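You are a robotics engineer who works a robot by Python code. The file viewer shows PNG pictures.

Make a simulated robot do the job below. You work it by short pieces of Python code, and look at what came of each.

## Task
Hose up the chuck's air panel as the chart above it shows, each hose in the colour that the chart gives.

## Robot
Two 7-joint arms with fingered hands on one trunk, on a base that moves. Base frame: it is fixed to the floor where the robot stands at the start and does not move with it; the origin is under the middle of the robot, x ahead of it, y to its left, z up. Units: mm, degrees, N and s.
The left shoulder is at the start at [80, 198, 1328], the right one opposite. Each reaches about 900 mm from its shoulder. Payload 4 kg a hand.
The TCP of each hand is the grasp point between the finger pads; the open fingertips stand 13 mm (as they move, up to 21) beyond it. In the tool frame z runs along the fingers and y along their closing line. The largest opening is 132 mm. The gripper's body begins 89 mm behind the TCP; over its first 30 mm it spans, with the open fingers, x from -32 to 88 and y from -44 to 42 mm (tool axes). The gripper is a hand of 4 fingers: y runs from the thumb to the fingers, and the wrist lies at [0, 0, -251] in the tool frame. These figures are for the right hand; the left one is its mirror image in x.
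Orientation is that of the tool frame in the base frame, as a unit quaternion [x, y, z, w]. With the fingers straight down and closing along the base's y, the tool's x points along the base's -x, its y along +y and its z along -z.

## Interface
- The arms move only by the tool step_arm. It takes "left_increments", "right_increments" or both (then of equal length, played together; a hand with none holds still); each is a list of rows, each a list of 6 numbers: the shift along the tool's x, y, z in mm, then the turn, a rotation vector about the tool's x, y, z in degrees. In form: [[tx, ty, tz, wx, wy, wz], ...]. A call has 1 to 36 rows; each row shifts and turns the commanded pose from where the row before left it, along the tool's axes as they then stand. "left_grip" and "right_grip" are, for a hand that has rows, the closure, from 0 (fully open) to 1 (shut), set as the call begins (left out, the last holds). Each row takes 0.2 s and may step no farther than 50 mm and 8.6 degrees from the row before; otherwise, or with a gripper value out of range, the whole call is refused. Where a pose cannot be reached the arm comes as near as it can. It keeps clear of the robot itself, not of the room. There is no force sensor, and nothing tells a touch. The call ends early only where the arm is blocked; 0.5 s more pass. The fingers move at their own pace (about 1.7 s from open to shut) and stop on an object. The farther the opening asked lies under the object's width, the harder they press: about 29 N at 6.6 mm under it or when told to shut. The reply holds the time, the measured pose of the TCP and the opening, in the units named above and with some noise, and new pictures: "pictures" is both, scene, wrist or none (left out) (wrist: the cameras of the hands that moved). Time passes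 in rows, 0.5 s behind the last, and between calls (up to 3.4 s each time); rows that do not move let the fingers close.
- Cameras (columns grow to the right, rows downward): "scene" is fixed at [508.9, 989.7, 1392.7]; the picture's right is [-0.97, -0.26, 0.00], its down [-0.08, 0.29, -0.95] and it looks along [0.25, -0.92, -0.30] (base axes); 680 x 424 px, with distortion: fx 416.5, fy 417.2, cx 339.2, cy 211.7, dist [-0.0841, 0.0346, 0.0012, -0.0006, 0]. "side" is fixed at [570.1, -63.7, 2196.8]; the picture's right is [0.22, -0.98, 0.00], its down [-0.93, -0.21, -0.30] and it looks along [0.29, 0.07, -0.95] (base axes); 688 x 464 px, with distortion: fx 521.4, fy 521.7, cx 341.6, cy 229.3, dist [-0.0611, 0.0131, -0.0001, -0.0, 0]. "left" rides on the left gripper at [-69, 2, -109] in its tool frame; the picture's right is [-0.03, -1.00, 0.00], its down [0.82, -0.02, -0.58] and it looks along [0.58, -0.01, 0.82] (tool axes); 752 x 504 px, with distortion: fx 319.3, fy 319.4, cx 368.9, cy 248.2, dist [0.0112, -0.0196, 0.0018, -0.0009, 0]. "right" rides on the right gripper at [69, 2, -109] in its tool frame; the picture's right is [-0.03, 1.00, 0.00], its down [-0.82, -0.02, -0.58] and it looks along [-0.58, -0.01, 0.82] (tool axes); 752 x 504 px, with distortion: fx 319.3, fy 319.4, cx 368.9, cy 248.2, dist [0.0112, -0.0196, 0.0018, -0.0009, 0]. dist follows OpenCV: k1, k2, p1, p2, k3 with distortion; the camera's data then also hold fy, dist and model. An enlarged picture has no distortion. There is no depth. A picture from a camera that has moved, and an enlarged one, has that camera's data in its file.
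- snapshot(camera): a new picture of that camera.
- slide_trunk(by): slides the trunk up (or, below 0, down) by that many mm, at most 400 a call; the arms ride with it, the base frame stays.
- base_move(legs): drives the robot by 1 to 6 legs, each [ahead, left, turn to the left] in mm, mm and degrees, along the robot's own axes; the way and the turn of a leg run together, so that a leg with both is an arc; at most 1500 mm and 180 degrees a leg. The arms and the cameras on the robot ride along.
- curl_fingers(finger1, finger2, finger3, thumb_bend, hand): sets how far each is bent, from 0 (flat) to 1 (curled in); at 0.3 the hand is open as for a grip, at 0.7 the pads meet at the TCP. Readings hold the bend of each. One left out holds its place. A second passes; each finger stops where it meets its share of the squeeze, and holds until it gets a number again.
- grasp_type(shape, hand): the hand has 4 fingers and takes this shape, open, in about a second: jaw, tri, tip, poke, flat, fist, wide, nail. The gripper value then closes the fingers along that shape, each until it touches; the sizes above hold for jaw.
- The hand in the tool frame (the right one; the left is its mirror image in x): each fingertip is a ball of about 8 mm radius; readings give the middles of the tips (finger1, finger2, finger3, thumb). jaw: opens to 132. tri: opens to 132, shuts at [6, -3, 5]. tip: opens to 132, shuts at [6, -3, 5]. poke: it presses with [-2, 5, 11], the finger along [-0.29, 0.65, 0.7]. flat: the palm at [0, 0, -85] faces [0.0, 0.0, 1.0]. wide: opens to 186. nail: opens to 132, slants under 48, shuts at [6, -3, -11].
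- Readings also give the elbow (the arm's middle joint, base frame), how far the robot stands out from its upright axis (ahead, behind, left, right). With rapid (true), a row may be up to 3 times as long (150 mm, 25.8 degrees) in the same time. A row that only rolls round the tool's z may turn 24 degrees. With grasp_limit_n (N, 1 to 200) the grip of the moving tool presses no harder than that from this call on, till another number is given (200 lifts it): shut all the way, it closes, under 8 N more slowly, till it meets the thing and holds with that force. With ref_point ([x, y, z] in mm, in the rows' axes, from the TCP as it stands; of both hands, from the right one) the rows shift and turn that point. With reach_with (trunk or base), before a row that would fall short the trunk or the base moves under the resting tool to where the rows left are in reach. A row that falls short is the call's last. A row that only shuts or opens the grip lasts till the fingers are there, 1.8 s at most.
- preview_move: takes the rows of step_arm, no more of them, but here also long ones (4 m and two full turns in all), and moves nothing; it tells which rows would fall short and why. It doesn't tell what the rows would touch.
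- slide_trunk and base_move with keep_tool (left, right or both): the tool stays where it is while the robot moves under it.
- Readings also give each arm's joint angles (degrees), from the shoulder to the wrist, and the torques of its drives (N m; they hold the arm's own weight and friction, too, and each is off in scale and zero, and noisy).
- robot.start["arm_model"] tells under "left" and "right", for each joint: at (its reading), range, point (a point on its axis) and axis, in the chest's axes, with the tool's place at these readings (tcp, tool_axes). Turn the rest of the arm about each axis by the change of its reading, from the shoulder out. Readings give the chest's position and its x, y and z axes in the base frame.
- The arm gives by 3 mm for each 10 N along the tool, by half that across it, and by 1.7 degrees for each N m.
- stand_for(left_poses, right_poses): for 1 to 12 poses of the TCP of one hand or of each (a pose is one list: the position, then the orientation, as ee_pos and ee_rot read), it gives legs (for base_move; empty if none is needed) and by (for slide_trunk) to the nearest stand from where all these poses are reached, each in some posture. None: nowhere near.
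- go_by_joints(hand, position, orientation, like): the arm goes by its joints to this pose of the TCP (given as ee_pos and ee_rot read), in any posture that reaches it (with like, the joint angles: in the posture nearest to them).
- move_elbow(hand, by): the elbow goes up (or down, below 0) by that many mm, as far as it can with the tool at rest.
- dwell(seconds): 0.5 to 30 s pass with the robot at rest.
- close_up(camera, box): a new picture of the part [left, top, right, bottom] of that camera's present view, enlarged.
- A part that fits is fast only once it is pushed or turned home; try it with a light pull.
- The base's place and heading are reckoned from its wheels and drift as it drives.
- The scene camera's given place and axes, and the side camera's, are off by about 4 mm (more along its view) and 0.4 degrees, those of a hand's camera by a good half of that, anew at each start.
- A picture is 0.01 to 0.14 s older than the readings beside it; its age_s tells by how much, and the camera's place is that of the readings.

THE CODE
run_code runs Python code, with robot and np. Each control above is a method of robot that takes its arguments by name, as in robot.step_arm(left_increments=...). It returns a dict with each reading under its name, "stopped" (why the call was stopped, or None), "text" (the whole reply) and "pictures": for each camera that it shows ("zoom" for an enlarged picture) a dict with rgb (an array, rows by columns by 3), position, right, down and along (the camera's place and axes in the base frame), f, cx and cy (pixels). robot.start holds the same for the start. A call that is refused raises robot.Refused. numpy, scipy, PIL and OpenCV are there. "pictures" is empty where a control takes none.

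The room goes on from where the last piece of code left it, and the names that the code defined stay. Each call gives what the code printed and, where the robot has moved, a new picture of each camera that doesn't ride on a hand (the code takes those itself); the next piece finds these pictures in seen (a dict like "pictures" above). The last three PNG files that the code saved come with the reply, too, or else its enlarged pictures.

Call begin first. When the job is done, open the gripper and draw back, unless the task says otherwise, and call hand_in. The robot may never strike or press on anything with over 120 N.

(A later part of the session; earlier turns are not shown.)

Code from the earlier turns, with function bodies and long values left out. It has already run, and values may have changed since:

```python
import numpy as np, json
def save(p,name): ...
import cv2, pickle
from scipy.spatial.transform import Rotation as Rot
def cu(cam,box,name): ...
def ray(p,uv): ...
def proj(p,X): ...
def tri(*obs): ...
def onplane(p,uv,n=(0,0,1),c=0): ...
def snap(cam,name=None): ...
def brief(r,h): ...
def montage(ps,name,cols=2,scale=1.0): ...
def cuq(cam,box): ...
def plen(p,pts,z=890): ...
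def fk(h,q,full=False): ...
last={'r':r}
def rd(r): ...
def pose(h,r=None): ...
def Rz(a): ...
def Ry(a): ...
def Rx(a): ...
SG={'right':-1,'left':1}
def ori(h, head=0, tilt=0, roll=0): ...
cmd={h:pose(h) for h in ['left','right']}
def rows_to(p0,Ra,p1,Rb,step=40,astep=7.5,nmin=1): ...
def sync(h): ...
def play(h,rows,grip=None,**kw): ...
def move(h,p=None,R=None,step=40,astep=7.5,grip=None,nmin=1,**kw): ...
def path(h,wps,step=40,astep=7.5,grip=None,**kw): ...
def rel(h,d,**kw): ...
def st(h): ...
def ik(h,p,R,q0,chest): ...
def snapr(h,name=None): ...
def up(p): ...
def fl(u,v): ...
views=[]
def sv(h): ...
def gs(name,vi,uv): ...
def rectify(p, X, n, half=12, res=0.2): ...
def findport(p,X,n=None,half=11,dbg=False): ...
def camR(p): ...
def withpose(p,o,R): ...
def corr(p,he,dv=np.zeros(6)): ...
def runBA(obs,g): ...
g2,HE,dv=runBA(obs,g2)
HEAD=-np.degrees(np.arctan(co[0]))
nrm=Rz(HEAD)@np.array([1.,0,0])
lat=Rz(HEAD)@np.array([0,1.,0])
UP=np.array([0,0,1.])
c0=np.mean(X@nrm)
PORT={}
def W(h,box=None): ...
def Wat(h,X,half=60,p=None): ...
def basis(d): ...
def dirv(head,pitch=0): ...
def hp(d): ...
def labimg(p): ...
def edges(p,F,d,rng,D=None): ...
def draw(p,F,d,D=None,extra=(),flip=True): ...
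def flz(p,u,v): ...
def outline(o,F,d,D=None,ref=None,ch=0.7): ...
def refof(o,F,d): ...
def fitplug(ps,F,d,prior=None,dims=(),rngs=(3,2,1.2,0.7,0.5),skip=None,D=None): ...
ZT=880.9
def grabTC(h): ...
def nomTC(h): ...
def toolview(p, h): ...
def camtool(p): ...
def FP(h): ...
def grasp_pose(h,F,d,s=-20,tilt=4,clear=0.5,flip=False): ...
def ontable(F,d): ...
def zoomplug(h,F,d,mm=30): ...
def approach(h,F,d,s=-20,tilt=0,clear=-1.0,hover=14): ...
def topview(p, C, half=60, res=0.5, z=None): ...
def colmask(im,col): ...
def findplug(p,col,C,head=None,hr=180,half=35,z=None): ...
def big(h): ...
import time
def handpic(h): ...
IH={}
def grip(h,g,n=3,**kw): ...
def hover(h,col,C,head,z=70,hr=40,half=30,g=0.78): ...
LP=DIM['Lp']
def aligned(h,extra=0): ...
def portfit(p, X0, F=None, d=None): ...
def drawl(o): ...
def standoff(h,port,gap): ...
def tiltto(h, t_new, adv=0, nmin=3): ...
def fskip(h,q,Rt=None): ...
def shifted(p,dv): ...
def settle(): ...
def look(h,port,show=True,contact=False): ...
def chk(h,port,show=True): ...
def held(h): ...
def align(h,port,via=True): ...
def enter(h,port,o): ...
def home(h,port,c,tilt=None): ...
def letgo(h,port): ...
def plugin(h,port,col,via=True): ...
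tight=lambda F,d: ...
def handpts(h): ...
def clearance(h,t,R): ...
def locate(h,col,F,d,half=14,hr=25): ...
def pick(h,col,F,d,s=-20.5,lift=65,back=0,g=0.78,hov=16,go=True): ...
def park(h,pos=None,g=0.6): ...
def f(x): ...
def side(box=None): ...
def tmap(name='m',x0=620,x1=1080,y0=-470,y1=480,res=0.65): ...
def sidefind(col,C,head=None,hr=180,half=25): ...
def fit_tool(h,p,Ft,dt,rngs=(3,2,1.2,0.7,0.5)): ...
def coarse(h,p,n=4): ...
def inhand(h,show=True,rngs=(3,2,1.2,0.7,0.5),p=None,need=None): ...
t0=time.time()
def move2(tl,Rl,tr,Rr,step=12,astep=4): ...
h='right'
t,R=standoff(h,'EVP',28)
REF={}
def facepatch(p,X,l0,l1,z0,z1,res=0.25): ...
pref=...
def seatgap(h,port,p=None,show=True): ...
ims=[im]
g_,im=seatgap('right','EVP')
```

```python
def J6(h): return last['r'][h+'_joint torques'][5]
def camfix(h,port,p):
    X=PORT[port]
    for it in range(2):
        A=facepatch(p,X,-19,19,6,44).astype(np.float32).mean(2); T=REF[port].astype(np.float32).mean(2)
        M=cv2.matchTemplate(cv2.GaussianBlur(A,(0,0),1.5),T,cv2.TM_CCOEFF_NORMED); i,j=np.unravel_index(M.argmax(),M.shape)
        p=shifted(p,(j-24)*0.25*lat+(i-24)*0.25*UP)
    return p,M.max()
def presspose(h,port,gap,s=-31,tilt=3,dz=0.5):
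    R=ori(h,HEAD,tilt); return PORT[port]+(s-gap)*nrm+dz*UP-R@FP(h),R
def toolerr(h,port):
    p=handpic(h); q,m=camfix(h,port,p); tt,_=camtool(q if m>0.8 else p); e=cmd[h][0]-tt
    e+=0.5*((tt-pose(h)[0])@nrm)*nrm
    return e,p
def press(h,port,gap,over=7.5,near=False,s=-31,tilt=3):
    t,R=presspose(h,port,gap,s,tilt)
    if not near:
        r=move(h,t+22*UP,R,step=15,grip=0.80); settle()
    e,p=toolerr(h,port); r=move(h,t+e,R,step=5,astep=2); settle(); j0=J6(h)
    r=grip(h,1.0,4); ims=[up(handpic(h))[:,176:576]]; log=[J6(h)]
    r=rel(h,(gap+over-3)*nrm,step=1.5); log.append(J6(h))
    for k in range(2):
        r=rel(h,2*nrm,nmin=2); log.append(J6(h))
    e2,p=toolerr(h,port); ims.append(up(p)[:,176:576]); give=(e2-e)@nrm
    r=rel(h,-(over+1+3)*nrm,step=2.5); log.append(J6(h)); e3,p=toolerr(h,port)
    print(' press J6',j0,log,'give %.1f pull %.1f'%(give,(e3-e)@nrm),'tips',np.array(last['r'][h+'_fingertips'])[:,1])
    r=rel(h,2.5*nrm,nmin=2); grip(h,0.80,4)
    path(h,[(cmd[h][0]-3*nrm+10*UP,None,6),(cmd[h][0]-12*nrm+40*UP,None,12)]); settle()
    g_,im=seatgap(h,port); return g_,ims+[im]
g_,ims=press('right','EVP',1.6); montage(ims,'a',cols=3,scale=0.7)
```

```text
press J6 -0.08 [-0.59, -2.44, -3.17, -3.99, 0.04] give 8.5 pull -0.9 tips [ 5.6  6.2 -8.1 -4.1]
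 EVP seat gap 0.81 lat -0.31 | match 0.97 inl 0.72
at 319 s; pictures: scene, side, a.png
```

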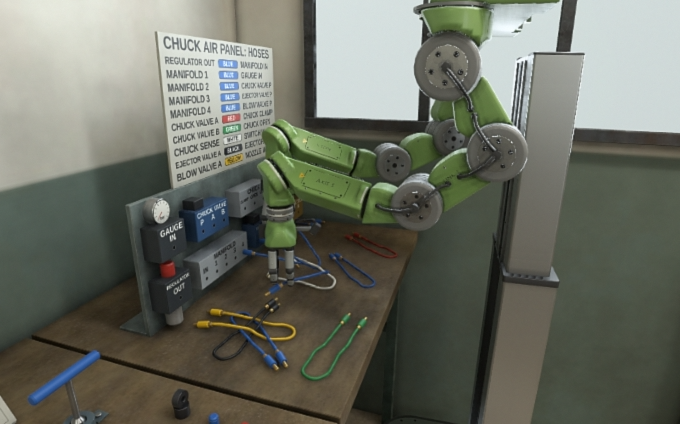

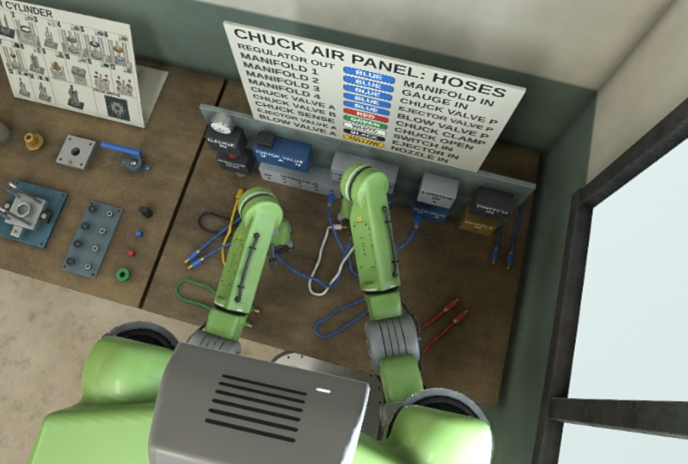

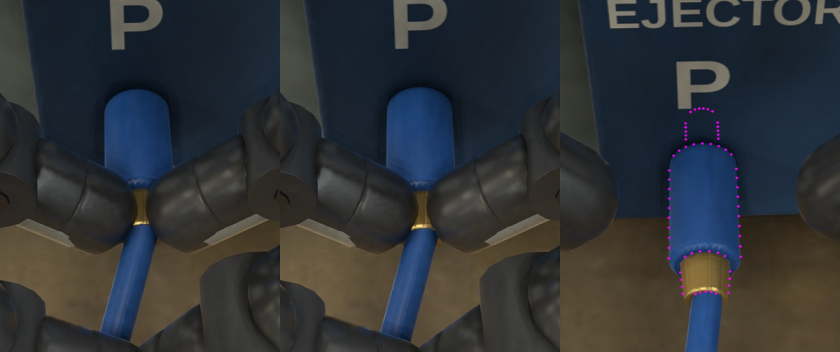

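```python
def press(h,port,gap,over=7.5,near=False,s=-31,tilt=3,pull=5.5):
    t,R=presspose(h,port,gap,s,tilt)
    if not near:
        r=move(h,t+22*UP,R,step=15,grip=0.80); settle()
    e,p=toolerr(h,port); r=move(h,t+e,R,step=5,astep=2); settle(); j0=J6(h)
    r=grip(h,1.0,4); g0,im=seatgap(h,port,handpic(h),False); log=[J6(h)]; gs=[g0]
    r=rel(h,(gap+over-3)*nrm,step=1.5); log.append(J6(h)); gs.append(seatgap(h,port,handpic(h),False)[0])
    r=rel(h,4*nrm,nmin=3); log.append(J6(h)); g1,im=seatgap(h,port,handpic(h),False); gs.append(g1)
    r=rel(h,-(over+1+pull)*nrm,step=2.5); log.append(J6(h)); gs.append(seatgap(h,port,handpic(h),False)[0])
    print(' press J6',j0,log,'gaps',np.array(gs),'tips',np.array(last['r'][h+'_fingertips'])[:,1])
    r=rel(h,(pull-0.5)*nrm,nmin=2); grip(h,0.80,4)
    path(h,[(cmd[h][0]-3*nrm+10*UP,None,6),(cmd[h][0]-12*nrm+40*UP,None,12)]); settle()
    g_,im2=seatgap(h,port); return g_,[im,im2]
h='right'
g_,ims=press(h,'EVP',0.5,over=9)
r=move('left',[850,260,960],ori('left',40,0),step=10)
r=move(h,PORT['M4']-62*nrm+55*UP,ori(h,HEAD,3)); settle(); g_,im=seatgap(h,'M4')
g_,ims2=press(h,'M4',0.5); montage(ims+ims2,'a',cols=4,scale=0.6)
park('right'); tmap(y0=-200,y1=400,res=0.8)
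```

```text
press J6 -0.08 [-0.37, -2.81, -4.27, 1.38] gaps [0.93 0.75 0.82 0.64] tips [ 6.7  9.  -5.8 -2.3]
 EVP seat gap 0.65 lat -0.27 | match 0.97 inl 0.70
 M4 seat gap 0.51 lat -0.09 | match 0.89 inl 0.72
 press J6 -0.08 [-0.35, -2.07, -3.18, 1.0] gaps [0.49 0.39 0.63 0.76] tips [ 7.8  9.  -8.9 -3.1]
 M4 seat gap 0.51 lat 0.12 | match 0.94 inl 0.72
at 355 s; pictures: scene, side, a.png, m.png
```

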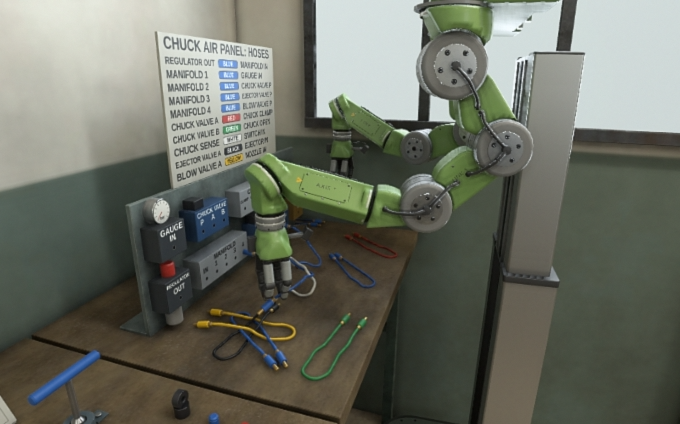

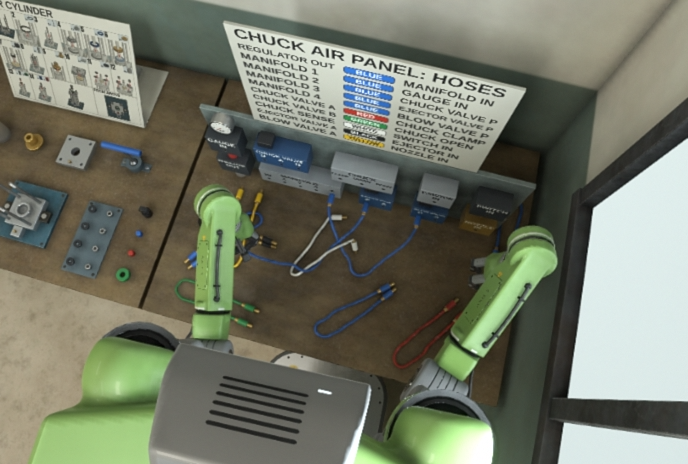

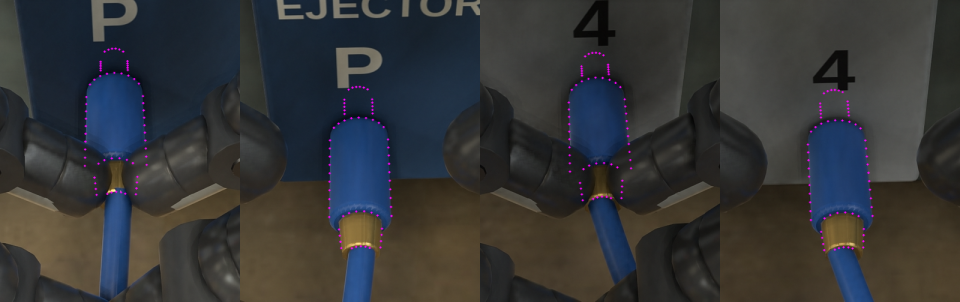

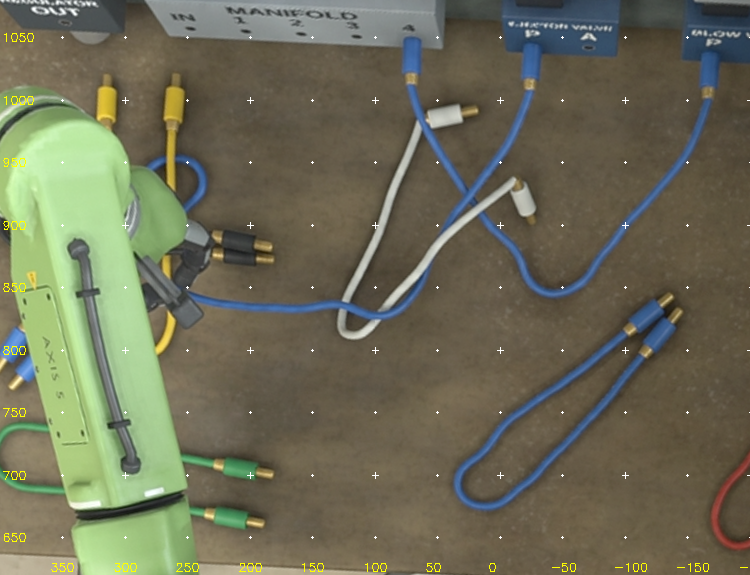

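```python
h='left'
r=path(h,[([870,175,960],ori(h,20,0),10),([878,165,935],ori(h,15,0),6),([895,167,908],None,5),([897,167,898],None,4)],astep=4)
r=grip(h,0.74,4); r=rel(h,[0,0,60],step=15)
p=W(h); F,d,sc=findplug(p,'blue',[918,172],15,60,30); print(F,hp(d),sc); montage([draw(p,F,d)],'a',cols=1)
```

```text
[909.78 182.51 887.9 ] (np.float64(-25.000000000000004), np.float64(0.0)) 0.07207181183000708
at 364 s; pictures: scene, side, a.png
```

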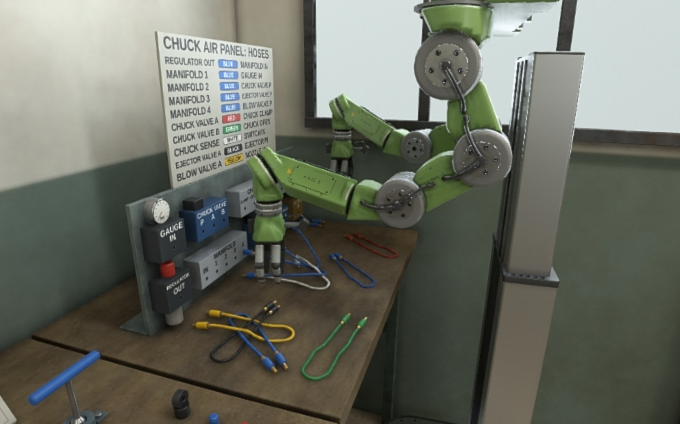

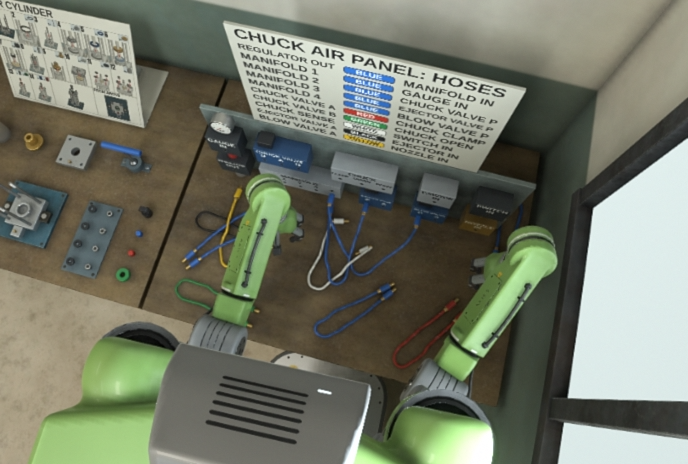

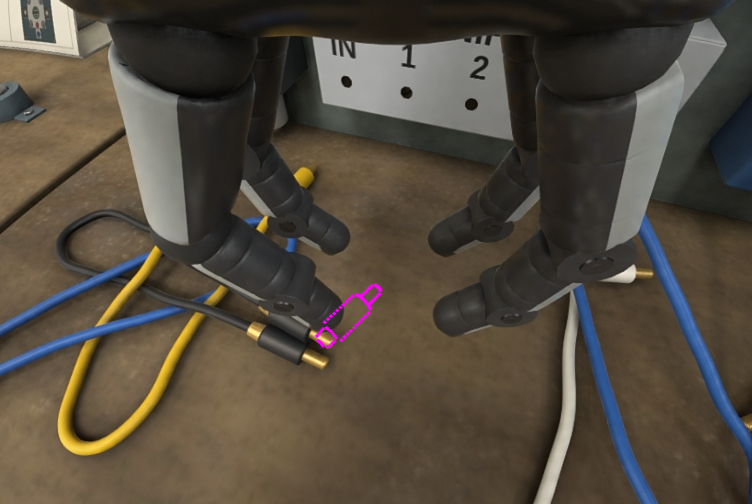

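```python
park('left'); tmap(x0=740,x1=1060,y0=-180,y1=260,res=0.45); cu('scene',[235,215,385,315],'b');
```

```text
at 367 s; pictures: scene, side, m.png, b.png
```

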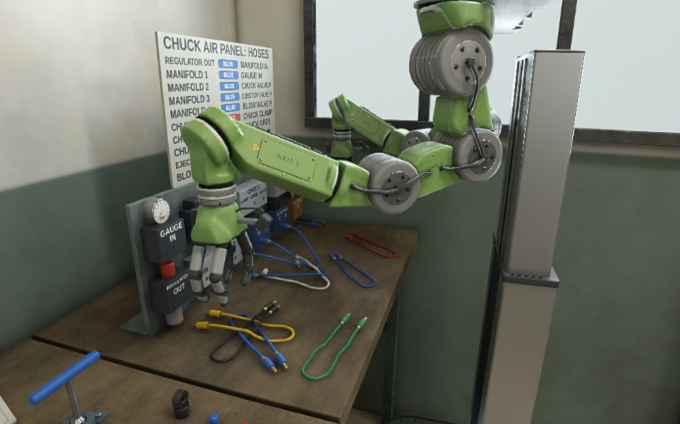

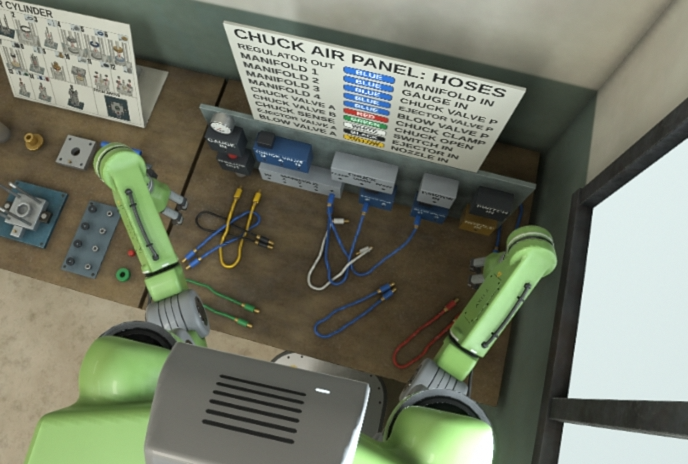

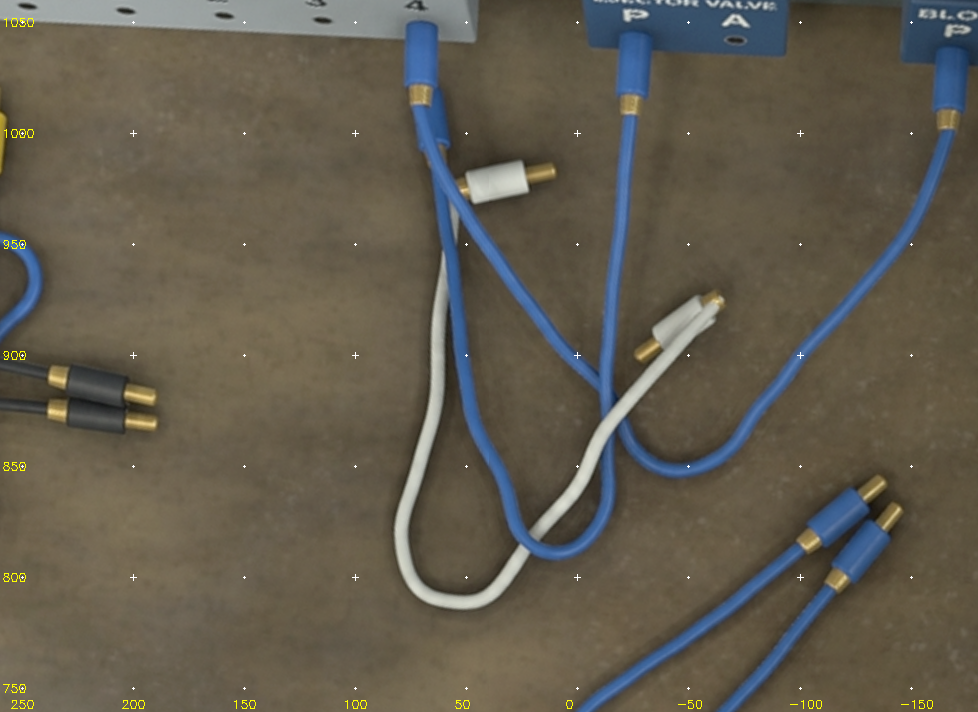

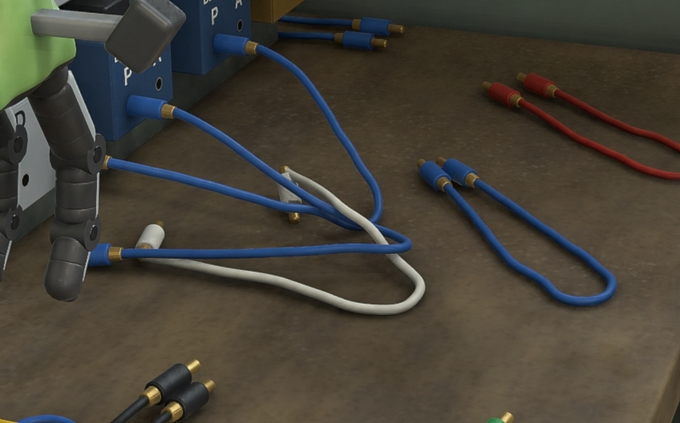

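```python
def preview(h,wps):
    rows=[]; p0,Ra=cmd[h]
    for p1,Rb in wps:
        p1=np.array(p1,float); rows+=rows_to(p0,Ra,p1,Rb,200,40); p0,Ra=p1,Rb
    print(robot.preview_move(**{h+'_increments':rows})['text'][:500])
def goto(h,xy,head,z,g=None,zc=None):
    p0=cmd[h][0]; zz=max(p0[2],z) if zc is None else zc; R=ori(h,head,0)
    r=path(h,[(np.r_[p0[:2],zz],None),(np.r_[xy,zz],R),(np.r_[xy,z],R,25)],grip=g)
    if r['stopped']: raise RuntimeError('stopped')
    return r
def hoseline(p,col,C,head,half=22,w=12,z=None):
    # straight fit to the hose near C
    im,s=topview(p,C,40,0.5,ZT+3 if z is None else z); M=colmask(im,col); i,j=np.nonzero(M); Q=np.c_[-s[i],-s[j]]; d=dirv(head)[:2]; n=np.array([-d[1],d[0]])
    a,b=Q@d,Q@n; co=np.zeros(2)
    for ww in (w,7,5):
        k=(abs(a)<half)&(abs(b-np.polyval(co,a))<ww); co=np.polyfit(a[k],b[k],1)
    return np.array(C[:2])+co[1]*n, head+np.degrees(np.arctan(co[0])), int(k.sum())
def pinch(h,col,C,head,g=0.8,pre=3.0,z=None,lim=None):
    goto(h,C,head,ZT+13+18,g); settle(); p=W(h); tt,_=camtool(p)
    C2,hd,n=hoseline(p,col,C,head,z=z); print(' hose',C2,round(hd),n)
    e=cmd[h][0]-0.5*(tt+pose(h)[0]); t=np.r_[C2+cmd[h][0][:2]-tt[:2],ZT+13.3-pre+e[2]]
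    path(h,[(np.r_[t[:2],cmd[h][0][2]],ori(h,hd,0)),(t,None,6)])
    r=grip(h,1.0,5,**({'grasp_limit_n':lim} if lim else {})); print(r[h+'_fingertips']); return up(W(h,[369-190,248-127,369+190,248+127]))
h='left'
preview(h,[([833,76,950],ori(h,-14)),([833,76,893],ori(h,-14)),([700,90,930],ori(h,-14)),([690,220,960],ori(h,-60))])
im=pinch(h,'white',[836,75],-14)
r=rel(h,[-15,3,15],step=4); im2=up(W(h,[369-190,248-127,369+190,248+127])); print(r['left_fingertips']); montage([im,im2],'a',scale=0.7)
```

```text
every row is in reach
left fingertips at the last pose, as now bent (base frame): [[650.0, 216.0, 953.0], [669.0, 185.0, 953.0], [727.0, 219.0, 953.0], [710.0, 251.0, 952.0]]
 hose [835.97  74.9 ] -16 1168
[[-18.2, 6.8, 5.8], [17.9, 16.5, 1.9], [18.2, 8.4, -0.1], [-17.9, -2.4, 5.6]]
[[-18.2, 6.8, 5.8], [17.9, 16.5, 1.9], [18.2, 8.4, -0.1], [-17.9, -2.4, 5.6]]
at 381 s; pictures: scene, side, a.png
```

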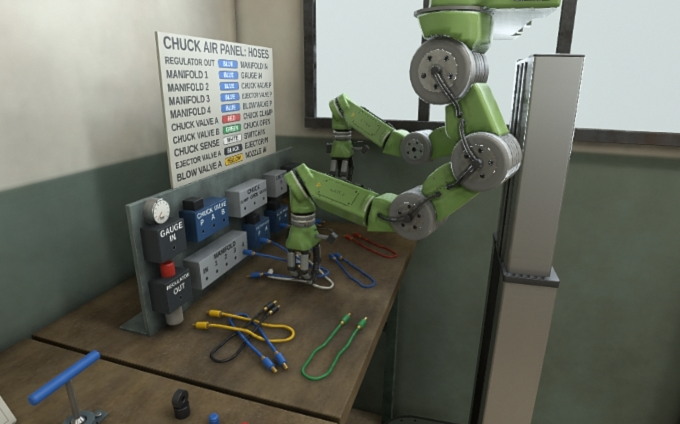

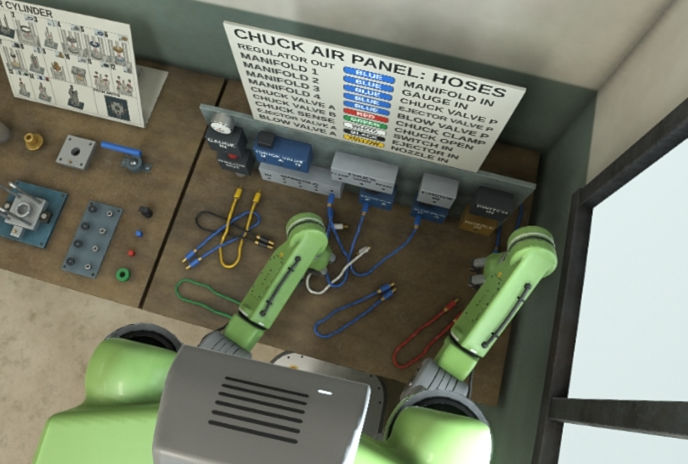

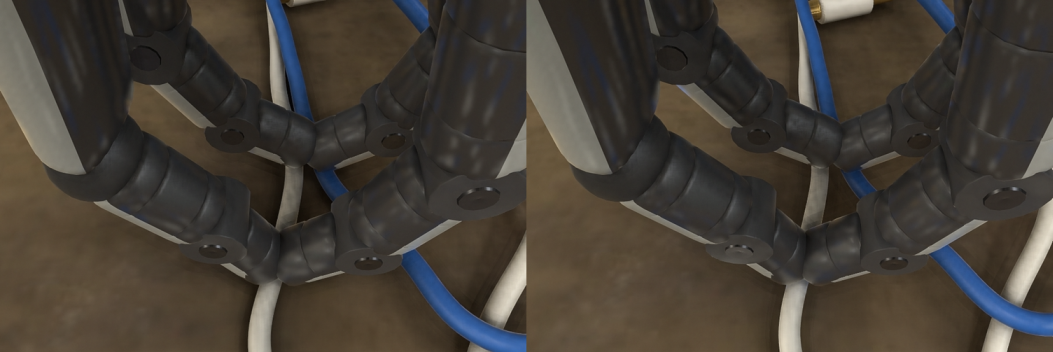

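```python
r=rel(h,[0,0,30],grip=0.8); 
goto(h,[788,73],-90,ZT+13+25,0.8); settle(); p=W(h); tt,_=camtool(p)
C2,hd,n=hoseline(p,'white',[788,55],-90,half=8); print(C2,hd,n)
e=cmd[h][0]-0.5*(tt+pose(h)[0]); t=np.r_[C2+[0,18]+cmd[h][0][:2]-tt[:2],ZT+13.3-3+e[2]]
path(h,[(np.r_[t[:2],cmd[h][0][2]],None),(t,None,6)]); st(h)
def mid(h): return up(W(h,[369-190,248-127,369+190,248+127]))
ims=[mid(h)]; r=grip(h,1.0,5); print(r['left_fingertips']); ims.append(mid(h)); st(h)
r=rel(h,[-15,0,15],step=4); ims.append(mid(h)); print(r['left_fingertips']); montage(ims,'a',cols=3,scale=0.6)
```

```text
[770.7  55. ] -129.54276237456443 288
left pos [817.6  65.4 896.5] err [ 68.33 149.77 151.32] rot err [ 0.16  0.16 17.73] w 27.3 q [-23.7, -29.3, 54.6, 74.3, 43.4, -124.3, -95.3] elbow [536.4, 188.9, 1133.2]
[[-17.9, 16.8, 1.2], [17.7, 4.1, 5.9], [18.0, -4.7, 6.3], [-18.0, 6.5, 0.3]]
left pos [817.3  66.4 894.1] err [ 68.03 150.77 148.92] rot err [ 0.16  0.16 17.73] w 0.2 q [-23.7, -29.4, 54.4, 74.4, 43.2, -123.8, -95.5] elbow [536.5, 188.3, 1132.4]
[[-17.9, 14.6, 2.0], [18.1, 3.8, 5.2], [18.1, -4.3, 5.9], [-18.1, 5.7, 1.3]]
at 399 s; pictures: scene, side, a.png
```

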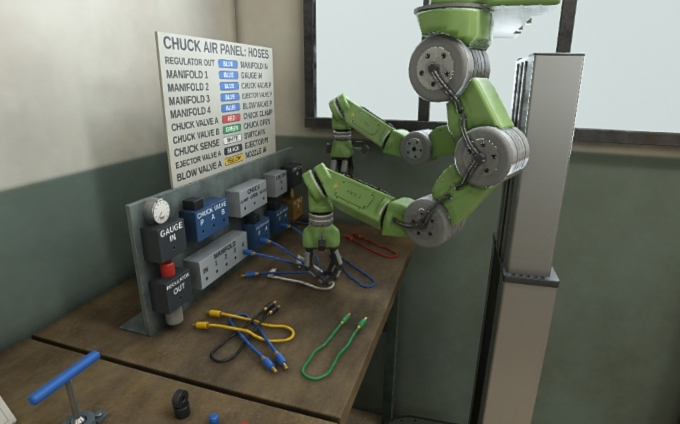

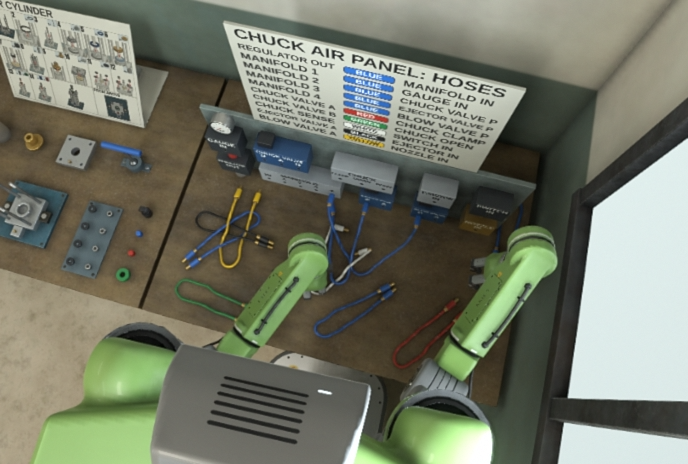

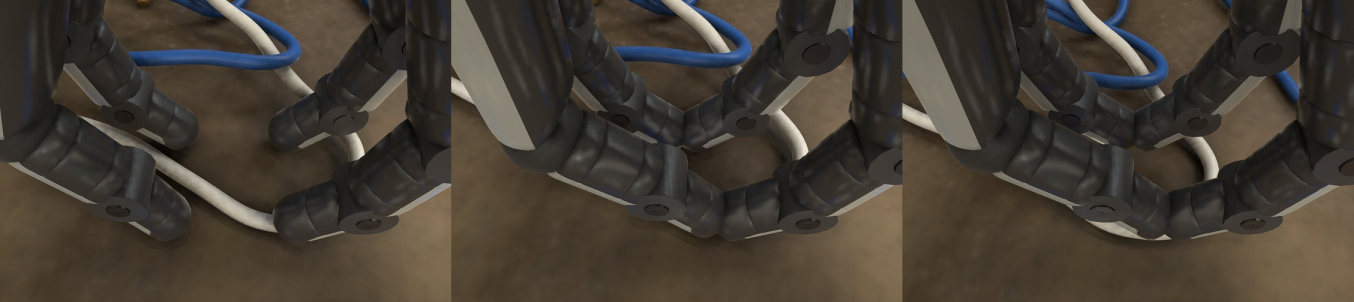

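```python
print(last['r']['text'][:200]); st('left'); st('right')
sync('left')
LOG=[]
def play(h,rows,grip=None,**kw):
    for i in range(0,len(rows),36):
        a={h+'_increments':rows[i:i+36]}
        if grip is not None and i==0: a[h+'_grip']=float(grip)
        r=rd(robot.step_arm(**a,**kw)); LOG.append(r['text'])
        extra=[l for l in r['text'].split('\n') if l and not l.startswith(('time_s','left_','right_','trunk travel','robot x','stands out','chest '))]
        if extra: print('NOTE',extra)
        if r['stopped'] or any('short' in l for l in extra):
            sync(h); raise RuntimeError('move ended early: %s'%r['stopped'])
    p,R=pose(h); c,Rc=cmd[h]
    if np.linalg.norm(p-c)>16 or np.degrees(Rot.from_matrix(R@Rc.T).magnitude())>4:
        st(h); sync(h); raise RuntimeError('pose not reached')
    return r
r=rel('left',[0,0,30],grip=0.8); st('left')
r=move('left',[788,73,925],ori('left',-90,0)); st('left')
```

```text
time_s: 398.6
left_ee_pos: [803.1, 62.1, 906.6]
left_ee_rot: [0.807, -0.59, 0.0, 0.0]
left_width: 0.2
left_shape: jaw
left_bend: [0.68, 0.71, 0.71, 0.71]
left_fingertips: [[-17.9, 14.6, 2.0], [18.1, 3
left pos [803.1  62.1 906.6] err [ 68.83 146.47 146.42] rot err [ 0.    0.   17.66] w 0.2 q [-25.6, -33.2, 57.0, 77.2, 44.3, -125.8, -92.6] elbow [523.9, 194.3, 1134.7]
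right pos [ 857.5 -342.4 1057.4] err [-2.5 -2.4 -2.6] rot err [ 0.   -0.11  0.46] w 52.3 q [23.4, -30.7, 88.5, 57.4, 114.7, 154.2, 1.1] elbow [587.2, -225.3, 1211.0]
NOTE ["left joints allow a turn about the tool's z of: [90.0, -270.0]"]
left pos [803.9  61.6 937.3] err [ 0.8 -0.5  0.7] rot err [-0.14 -0.19 -0.  ] w 14.9 q [-25.6, -35.6, 62.5, 77.8, 48.3, -132.0, -88.6] elbow [525.3, 195.0, 1146.7]
NOTE ["left joints allow a turn about the tool's z of: [70.0, -290.0]"]
left pos [788.7  72.4 924.7] err [ 0.7 -0.6 -0.3] rot err [-0.    0.16 -0.16] w 26.0 q [-24.7, -37.3, 58.3, 83.0, 47.8, -131.2, -107.7] elbow [508.2, 199.8, 1138.6]
at 400 s; pictures: scene, side
```

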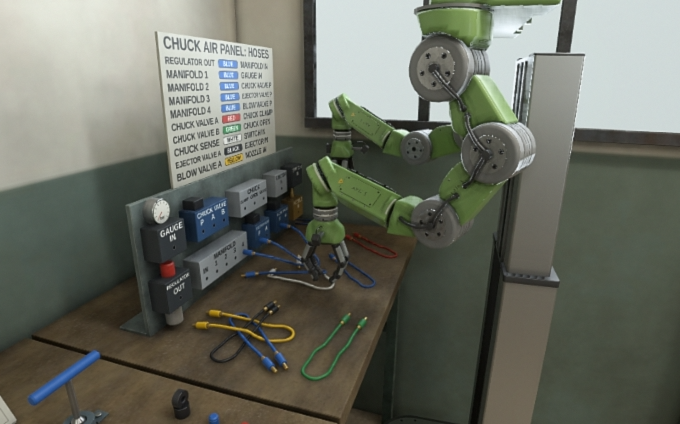

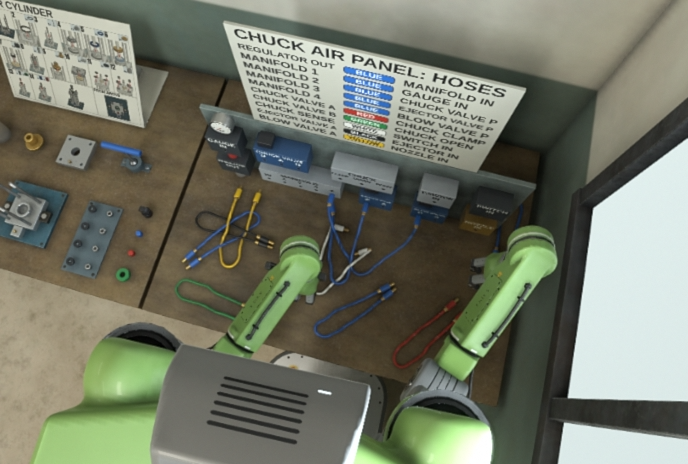

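```python
def play(h,rows,grip=None,**kw):
    for i in range(0,len(rows),36):
        a={h+'_increments':rows[i:i+36]}
        if grip is not None and i==0: a[h+'_grip']=float(grip)
        r=rd(robot.step_arm(**a,**kw)); LOG.append(r['text'])
        extra=[l for l in r['text'].split('\n') if l and not l.startswith(('time_s','left_','right_','trunk travel','robot x','stands out','chest ')) and 'joints allow' not in l]
        if extra: print('NOTE',extra)
        if r['stopped'] or any('short' in l for l in extra):
            sync(h); raise RuntimeError('move ended early: %s'%r['stopped'])
    p,R=pose(h); c,Rc=cmd[h]
    if np.linalg.norm(p-c)>16 or np.degrees(Rot.from_matrix(R@Rc.T).magnitude())>4:
        st(h); sync(h); raise RuntimeError('pose not reached')
    return r
settle(); p=W(h); tt,_=camtool(p)
im,s=topview(p,[790,55],40,0.5,ZT+3); M=colmask(im,'white'); i,j=np.nonzero(M); k=i>i.max()-10; apex=np.array([790-s[i.max()]+3,55-s[j[k]].mean()]); print(apex)
e=cmd[h][0]-0.5*(tt+pose(h)[0]); t=np.r_[apex+[0,18]+e[:2],ZT+13.3-3+e[2]]
path(h,[(np.r_[t[:2],cmd[h][0][2]],None),(t,None,6)]); st(h)
ims=[mid(h)]; r=grip(h,1.0,5); print(r['left_fingertips']); ims.append(mid(h)); st(h)
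r=rel(h,[-15,0,15],step=4); ims.append(mid(h)); print(r['left_fingertips']); montage(ims,'a',cols=3,scale=0.6)
```

```text
[753.    47.61]
left pos [753.4  64.8 896. ] err [1.9  0.54 4.4 ] rot err [-0.24 -0.41 -0.  ] w 26.7 q [-29.7, -41.1, 53.6, 86.9, 42.3, -122.4, -108.1] elbow [485.8, 216.9, 1133.4]
[[-18.1, 5.7, 4.2], [17.7, -7.6, 2.3], [18.2, -15.9, 2.7], [-17.4, -2.7, 5.3]]
left pos [751.6  64.3 893.9] err [0.1  0.04 2.3 ] rot err [ 0.16 -0.16 -0.  ] w 0.0 q [-29.9, -40.9, 53.7, 86.3, 42.5, -123.0, -107.6] elbow [483.2, 218.3, 1134.2]
[[-18.1, 5.7, 4.2], [17.6, -7.4, 1.2], [18.2, -15.9, 2.7], [-19.2, -2.9, 3.9]]
at 406 s; pictures: scene, side, a.png
```

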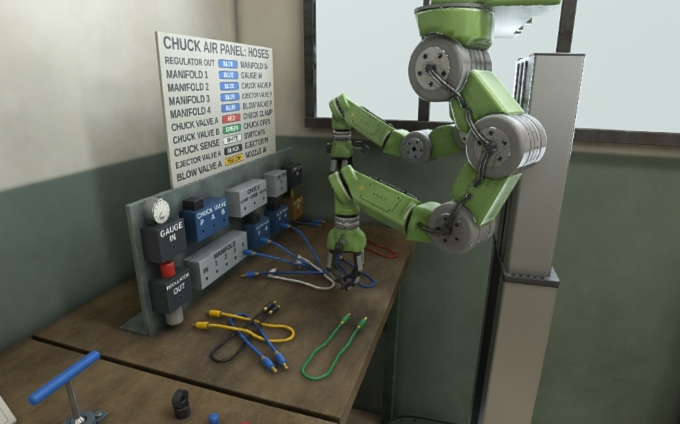

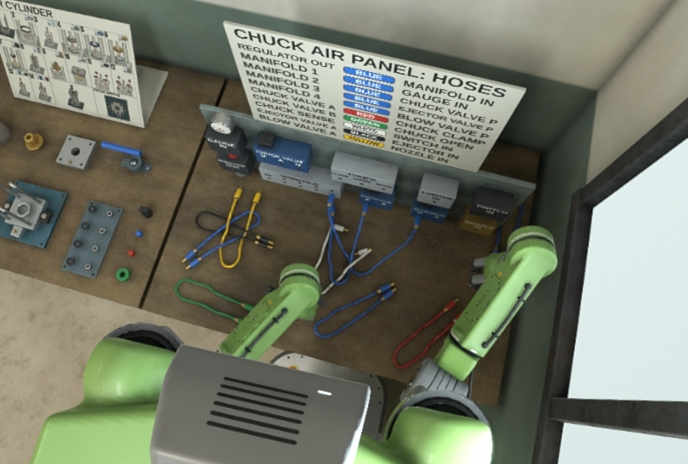

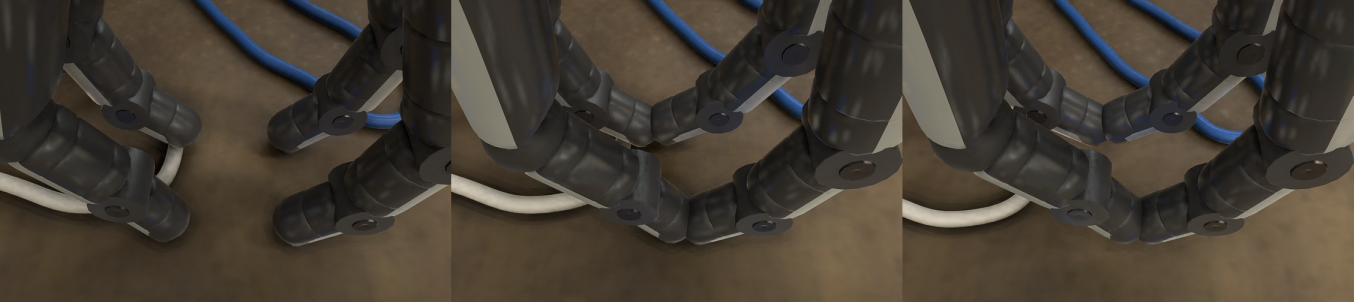

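```python
r=rel(h,[0,0,30],grip=0.3); r=move(h,[788,75,950]); r=grip(h,0.3,4)
def wmap(p,C,half=60,res=0.3,z=None):
    im,s=topview(p,C,half,res,ZT+3 if z is None else z); im=(255*(im/255.)**0.8).astype(np.uint8)
    for x in range(int(np.ceil((C[0]-half)/20))*20,int(C[0]+half),20):
        for y in range(int(np.ceil((C[1]-half)/20))*20,int(C[1]+half),20): cv2.drawMarker(im,(int((C[1]+half-y)/res),int((C[0]+half-x)/res)),(255,255,0),0,5)
        cv2.putText(im,str(x),(2,int((C[0]+half-x)/res)+4),0,0.35,(255,255,0))
    for y in range(int(np.ceil((C[1]-half)/20))*20,int(C[1]+half),20): cv2.putText(im,str(y),(int((C[1]+half-y)/res)-10,im.shape[0]-4),0,0.35,(255,255,0))
    return im
montage([wmap(W(h),[800,50])],'a',cols=1)
```

```text
at 409 s; pictures: scene, side, a.png
```

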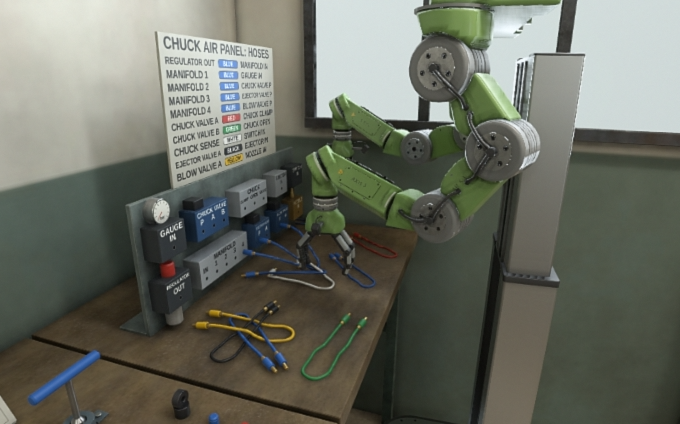

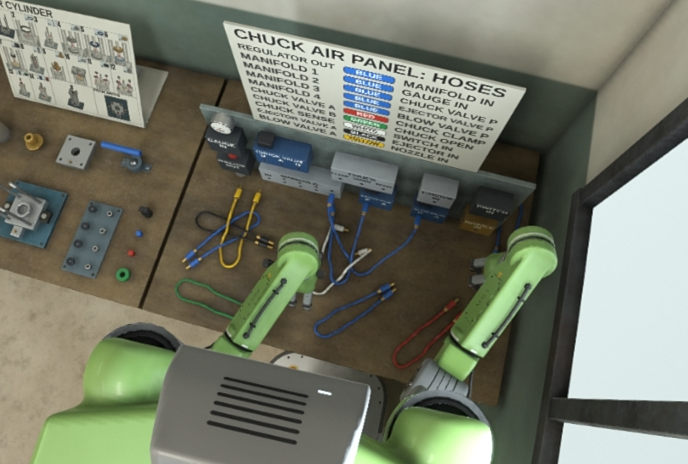

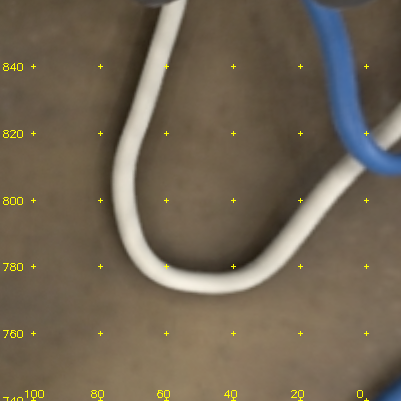

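```python
r=grip(h,0.82,6); r=move(h,[776,70,920]); settle(); p=W(h); tt,_=camtool(p); e=cmd[h][0]-0.5*(tt+pose(h)[0])
t=np.r_[np.array([775.5,69.5])+e[:2],ZT+13.3-3+e[2]]
path(h,[(np.r_[t[:2],cmd[h][0][2]],None),(t,None,6)]); st(h)
ims=[mid(h)]; r=grip(h,1.0,5); print(r['left_fingertips']); ims.append(mid(h)); st(h)
r=rel(h,[-15,0,15],step=4); ims.append(mid(h)); print(r['left_fingertips']); montage(ims,'a',cols=3,scale=0.6)
```

```text
left pos [774.2  68.6 894.3] err [ 0.92 -0.55  3.3 ] rot err [-0.08  0.08 -0.  ] w 23.1 q [-26.7, -37.4, 54.0, 82.8, 43.0, -123.4, -110.6] elbow [501.6, 207.2, 1130.2]
[[-18.4, 7.5, 7.1], [18.2, 7.7, 7.4], [18.1, -8.2, 7.0], [-19.2, -5.1, 7.5]]
left pos [776.6  68.5 897. ] err [ 3.32 -0.65  6.  ] rot err [-0.32 -0.32 -0.  ] w 0.0 q [-26.6, -37.5, 54.1, 83.2, 43.0, -123.4, -110.7] elbow [501.6, 207.2, 1130.2]
NOTE ['stopped in row 6 (left hand): the arm was blocked; the commanded pose is now the measured one']
Traceback (most recent call last):
  File "code54", line 5, in <module>
    r=rel(h,[-15,0,15],step=4); ims.append(mid(h)); print(r['left_fingertips']); montage(ims,'a',cols=3,scale=0.6)
  File "code6", line 52, in rel
    def rel(h,d,**kw): return move(h,cmd[h][0]+np.array(d,float),**kw)
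                              ~~~~^^^^^^^^^^^^^^^^^^^^^^^^^^^^^^^^^^^^
  File "code6", line 45, in move
    return play(h,rows_to(p0,Ra,p1,Rb,step,astep,nmin),grip,**kw)
  File "code52", line 9, in play
    sync(h); raise RuntimeError('move ended early: %s'%r['stopped'])
             ^^^^^^^^^^^^^^^^^^^^^^^^^^^^^^^^^^^^^^^^^^^^^^^^^^^^^^^
RuntimeError: move ended early: stopped in row 6 (left hand): the arm was blocked; the commanded pose is now the measured one
at 418 s; pictures: scene, side, 611_zoom.png, 613_zoom.png
```

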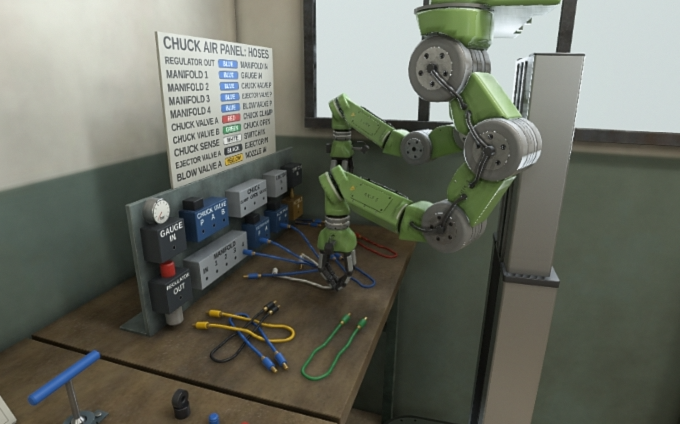

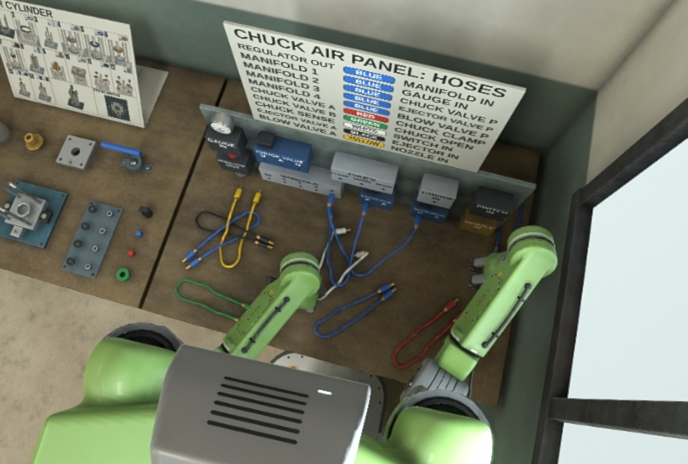

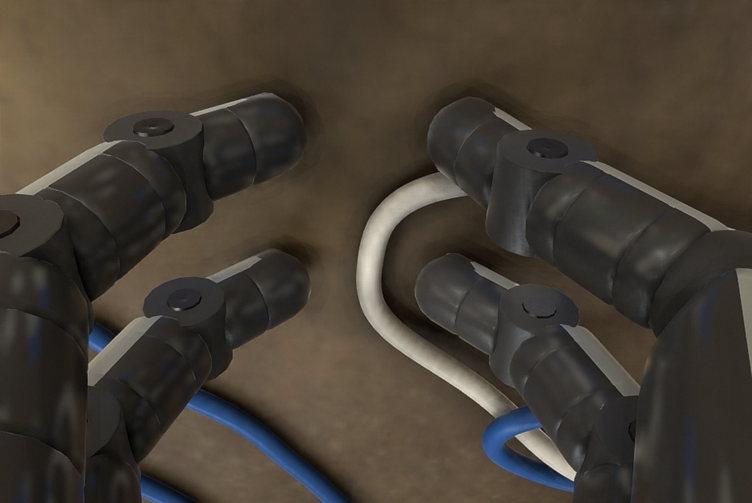

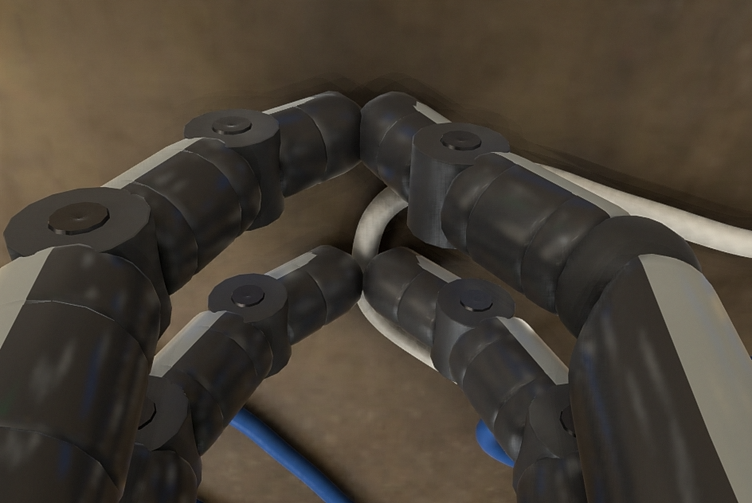

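```python
print(last['r']['text']); r=settle(); sync(h); st(h); montage([mid(h),cuq('scene',[290,225,400,305])],'a',scale=0.7)
```

```text
time_s: 417.7
left_ee_pos: [761.2, 68.9, 904.6]
left_ee_rot: [0.707, -0.707, -0.001, 0.001]
left_width: 0.0
left_shape: jaw
left_bend: [0.71, 0.71, 0.71, 0.7]
left_fingertips: [[-17.2, 5.3, 5.9], [17.8, 5.0, 6.0], [18.5, -4.8, 6.5], [-18.8, -2.8, 5.2]]
left_joint angles: [-28.2, -41.3, 56.3, 85.6, 44.2, -125.5, -107.8]
left_joint torques: [0.71, 2.5, 9.67, 6.09, -0.14, -0.18, 0.0]
left_elbow: [486.3, 213.9, 1139.5]
right_ee_pos: [857.0, -343.1, 1057.6]
right_ee_rot: [-0.004, 1.0, 0.0, 0.001]
right_width: 52.3
right_shape: jaw
right_bend: [0.54, 0.54, 0.54, 0.54]
right_fingertips: [[18.2, 34.1, 6.0], [-17.9, 34.1, 4.9], [-17.7, -33.5, 4.6], [18.9, -34.1, 5.1]]
right_joint angles: [23.4, -30.6, 88.5, 57.4, 114.7, 154.1, 1.1]
right_joint torques: [0.63, 7.9, 12.32, 6.36, -0.02, -0.06, 0.0]
right_elbow: [587.2, -225.3, 1211.0]
left joints allow a turn about the tool's z of: [70.0, -290.0]
trunk travel left (down, up): [-825.0, 15.0]
robot x, y, heading: [438.4, -0.9, -0.0]
stands out: [466.0, 275.0, 327.0, 413.0]
chest position: [440.2, -0.2, 1414.8]
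chest axes: [[1.0, 0.0028, -0.0012], [-0.0028, 1.0, 0.0005], [0.0012, -0.0005, 1.0]]
stopped in row 6 (left hand): the arm was blocked; the commanded pose is now the measured one
left pos [761.   69.  904.6] err [0. 0. 0.] rot err [0. 0. 0.] w 0.0 q [-28.2, -41.3, 56.2, 85.6, 44.2, -125.4, -107.8] elbow [486.3, 213.9, 1139.5]
at 420 s; pictures: scene, side, a.png
```

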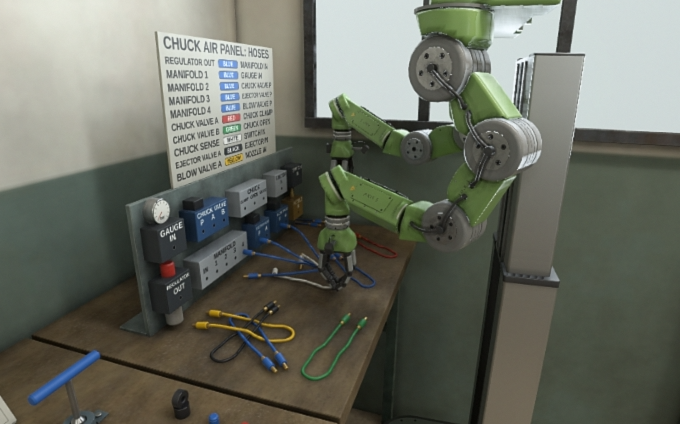

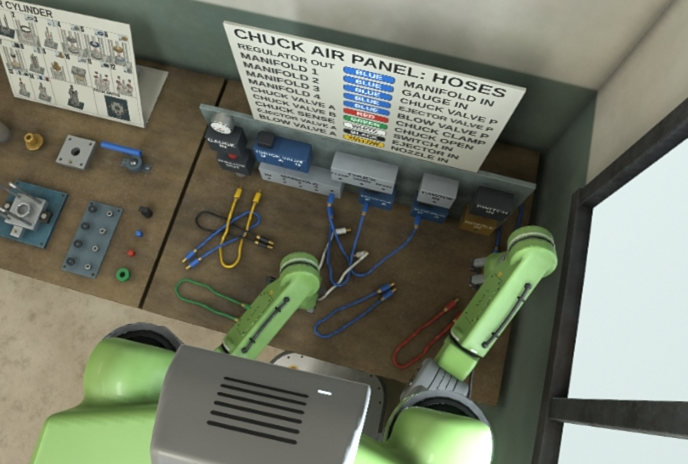

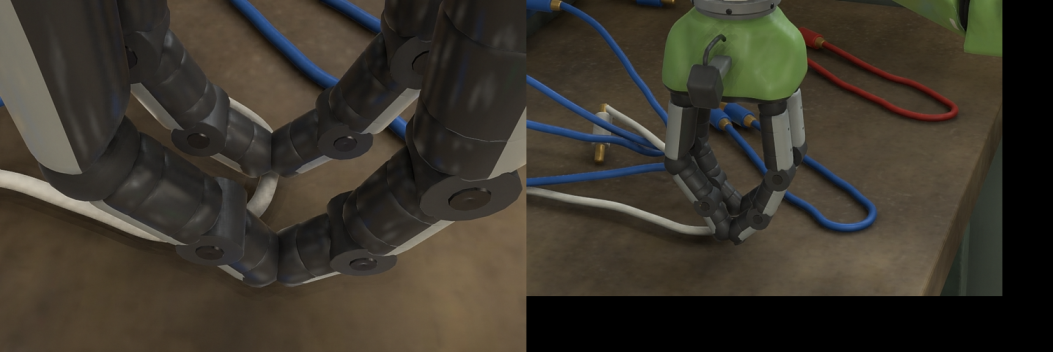

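```python
r=move(h,[765,72,950],grip=0.4); r=grip(h,0.4,6)
im=wmap(W(h),[780,50]); 
r=rd(robot.grasp_type(shape='nail',hand=h)); r=grip(h,0.85,8); print(r['left_fingertips'],r['left_width'])
montage([im],'a',cols=1)
```

```text
[[-17.4, 18.1, -11.3], [17.7, 18.1, -11.3], [18.0, -17.5, -11.0], [-18.2, -18.0, -11.1]] 19.2
at 429 s; pictures: scene, side, a.png
```

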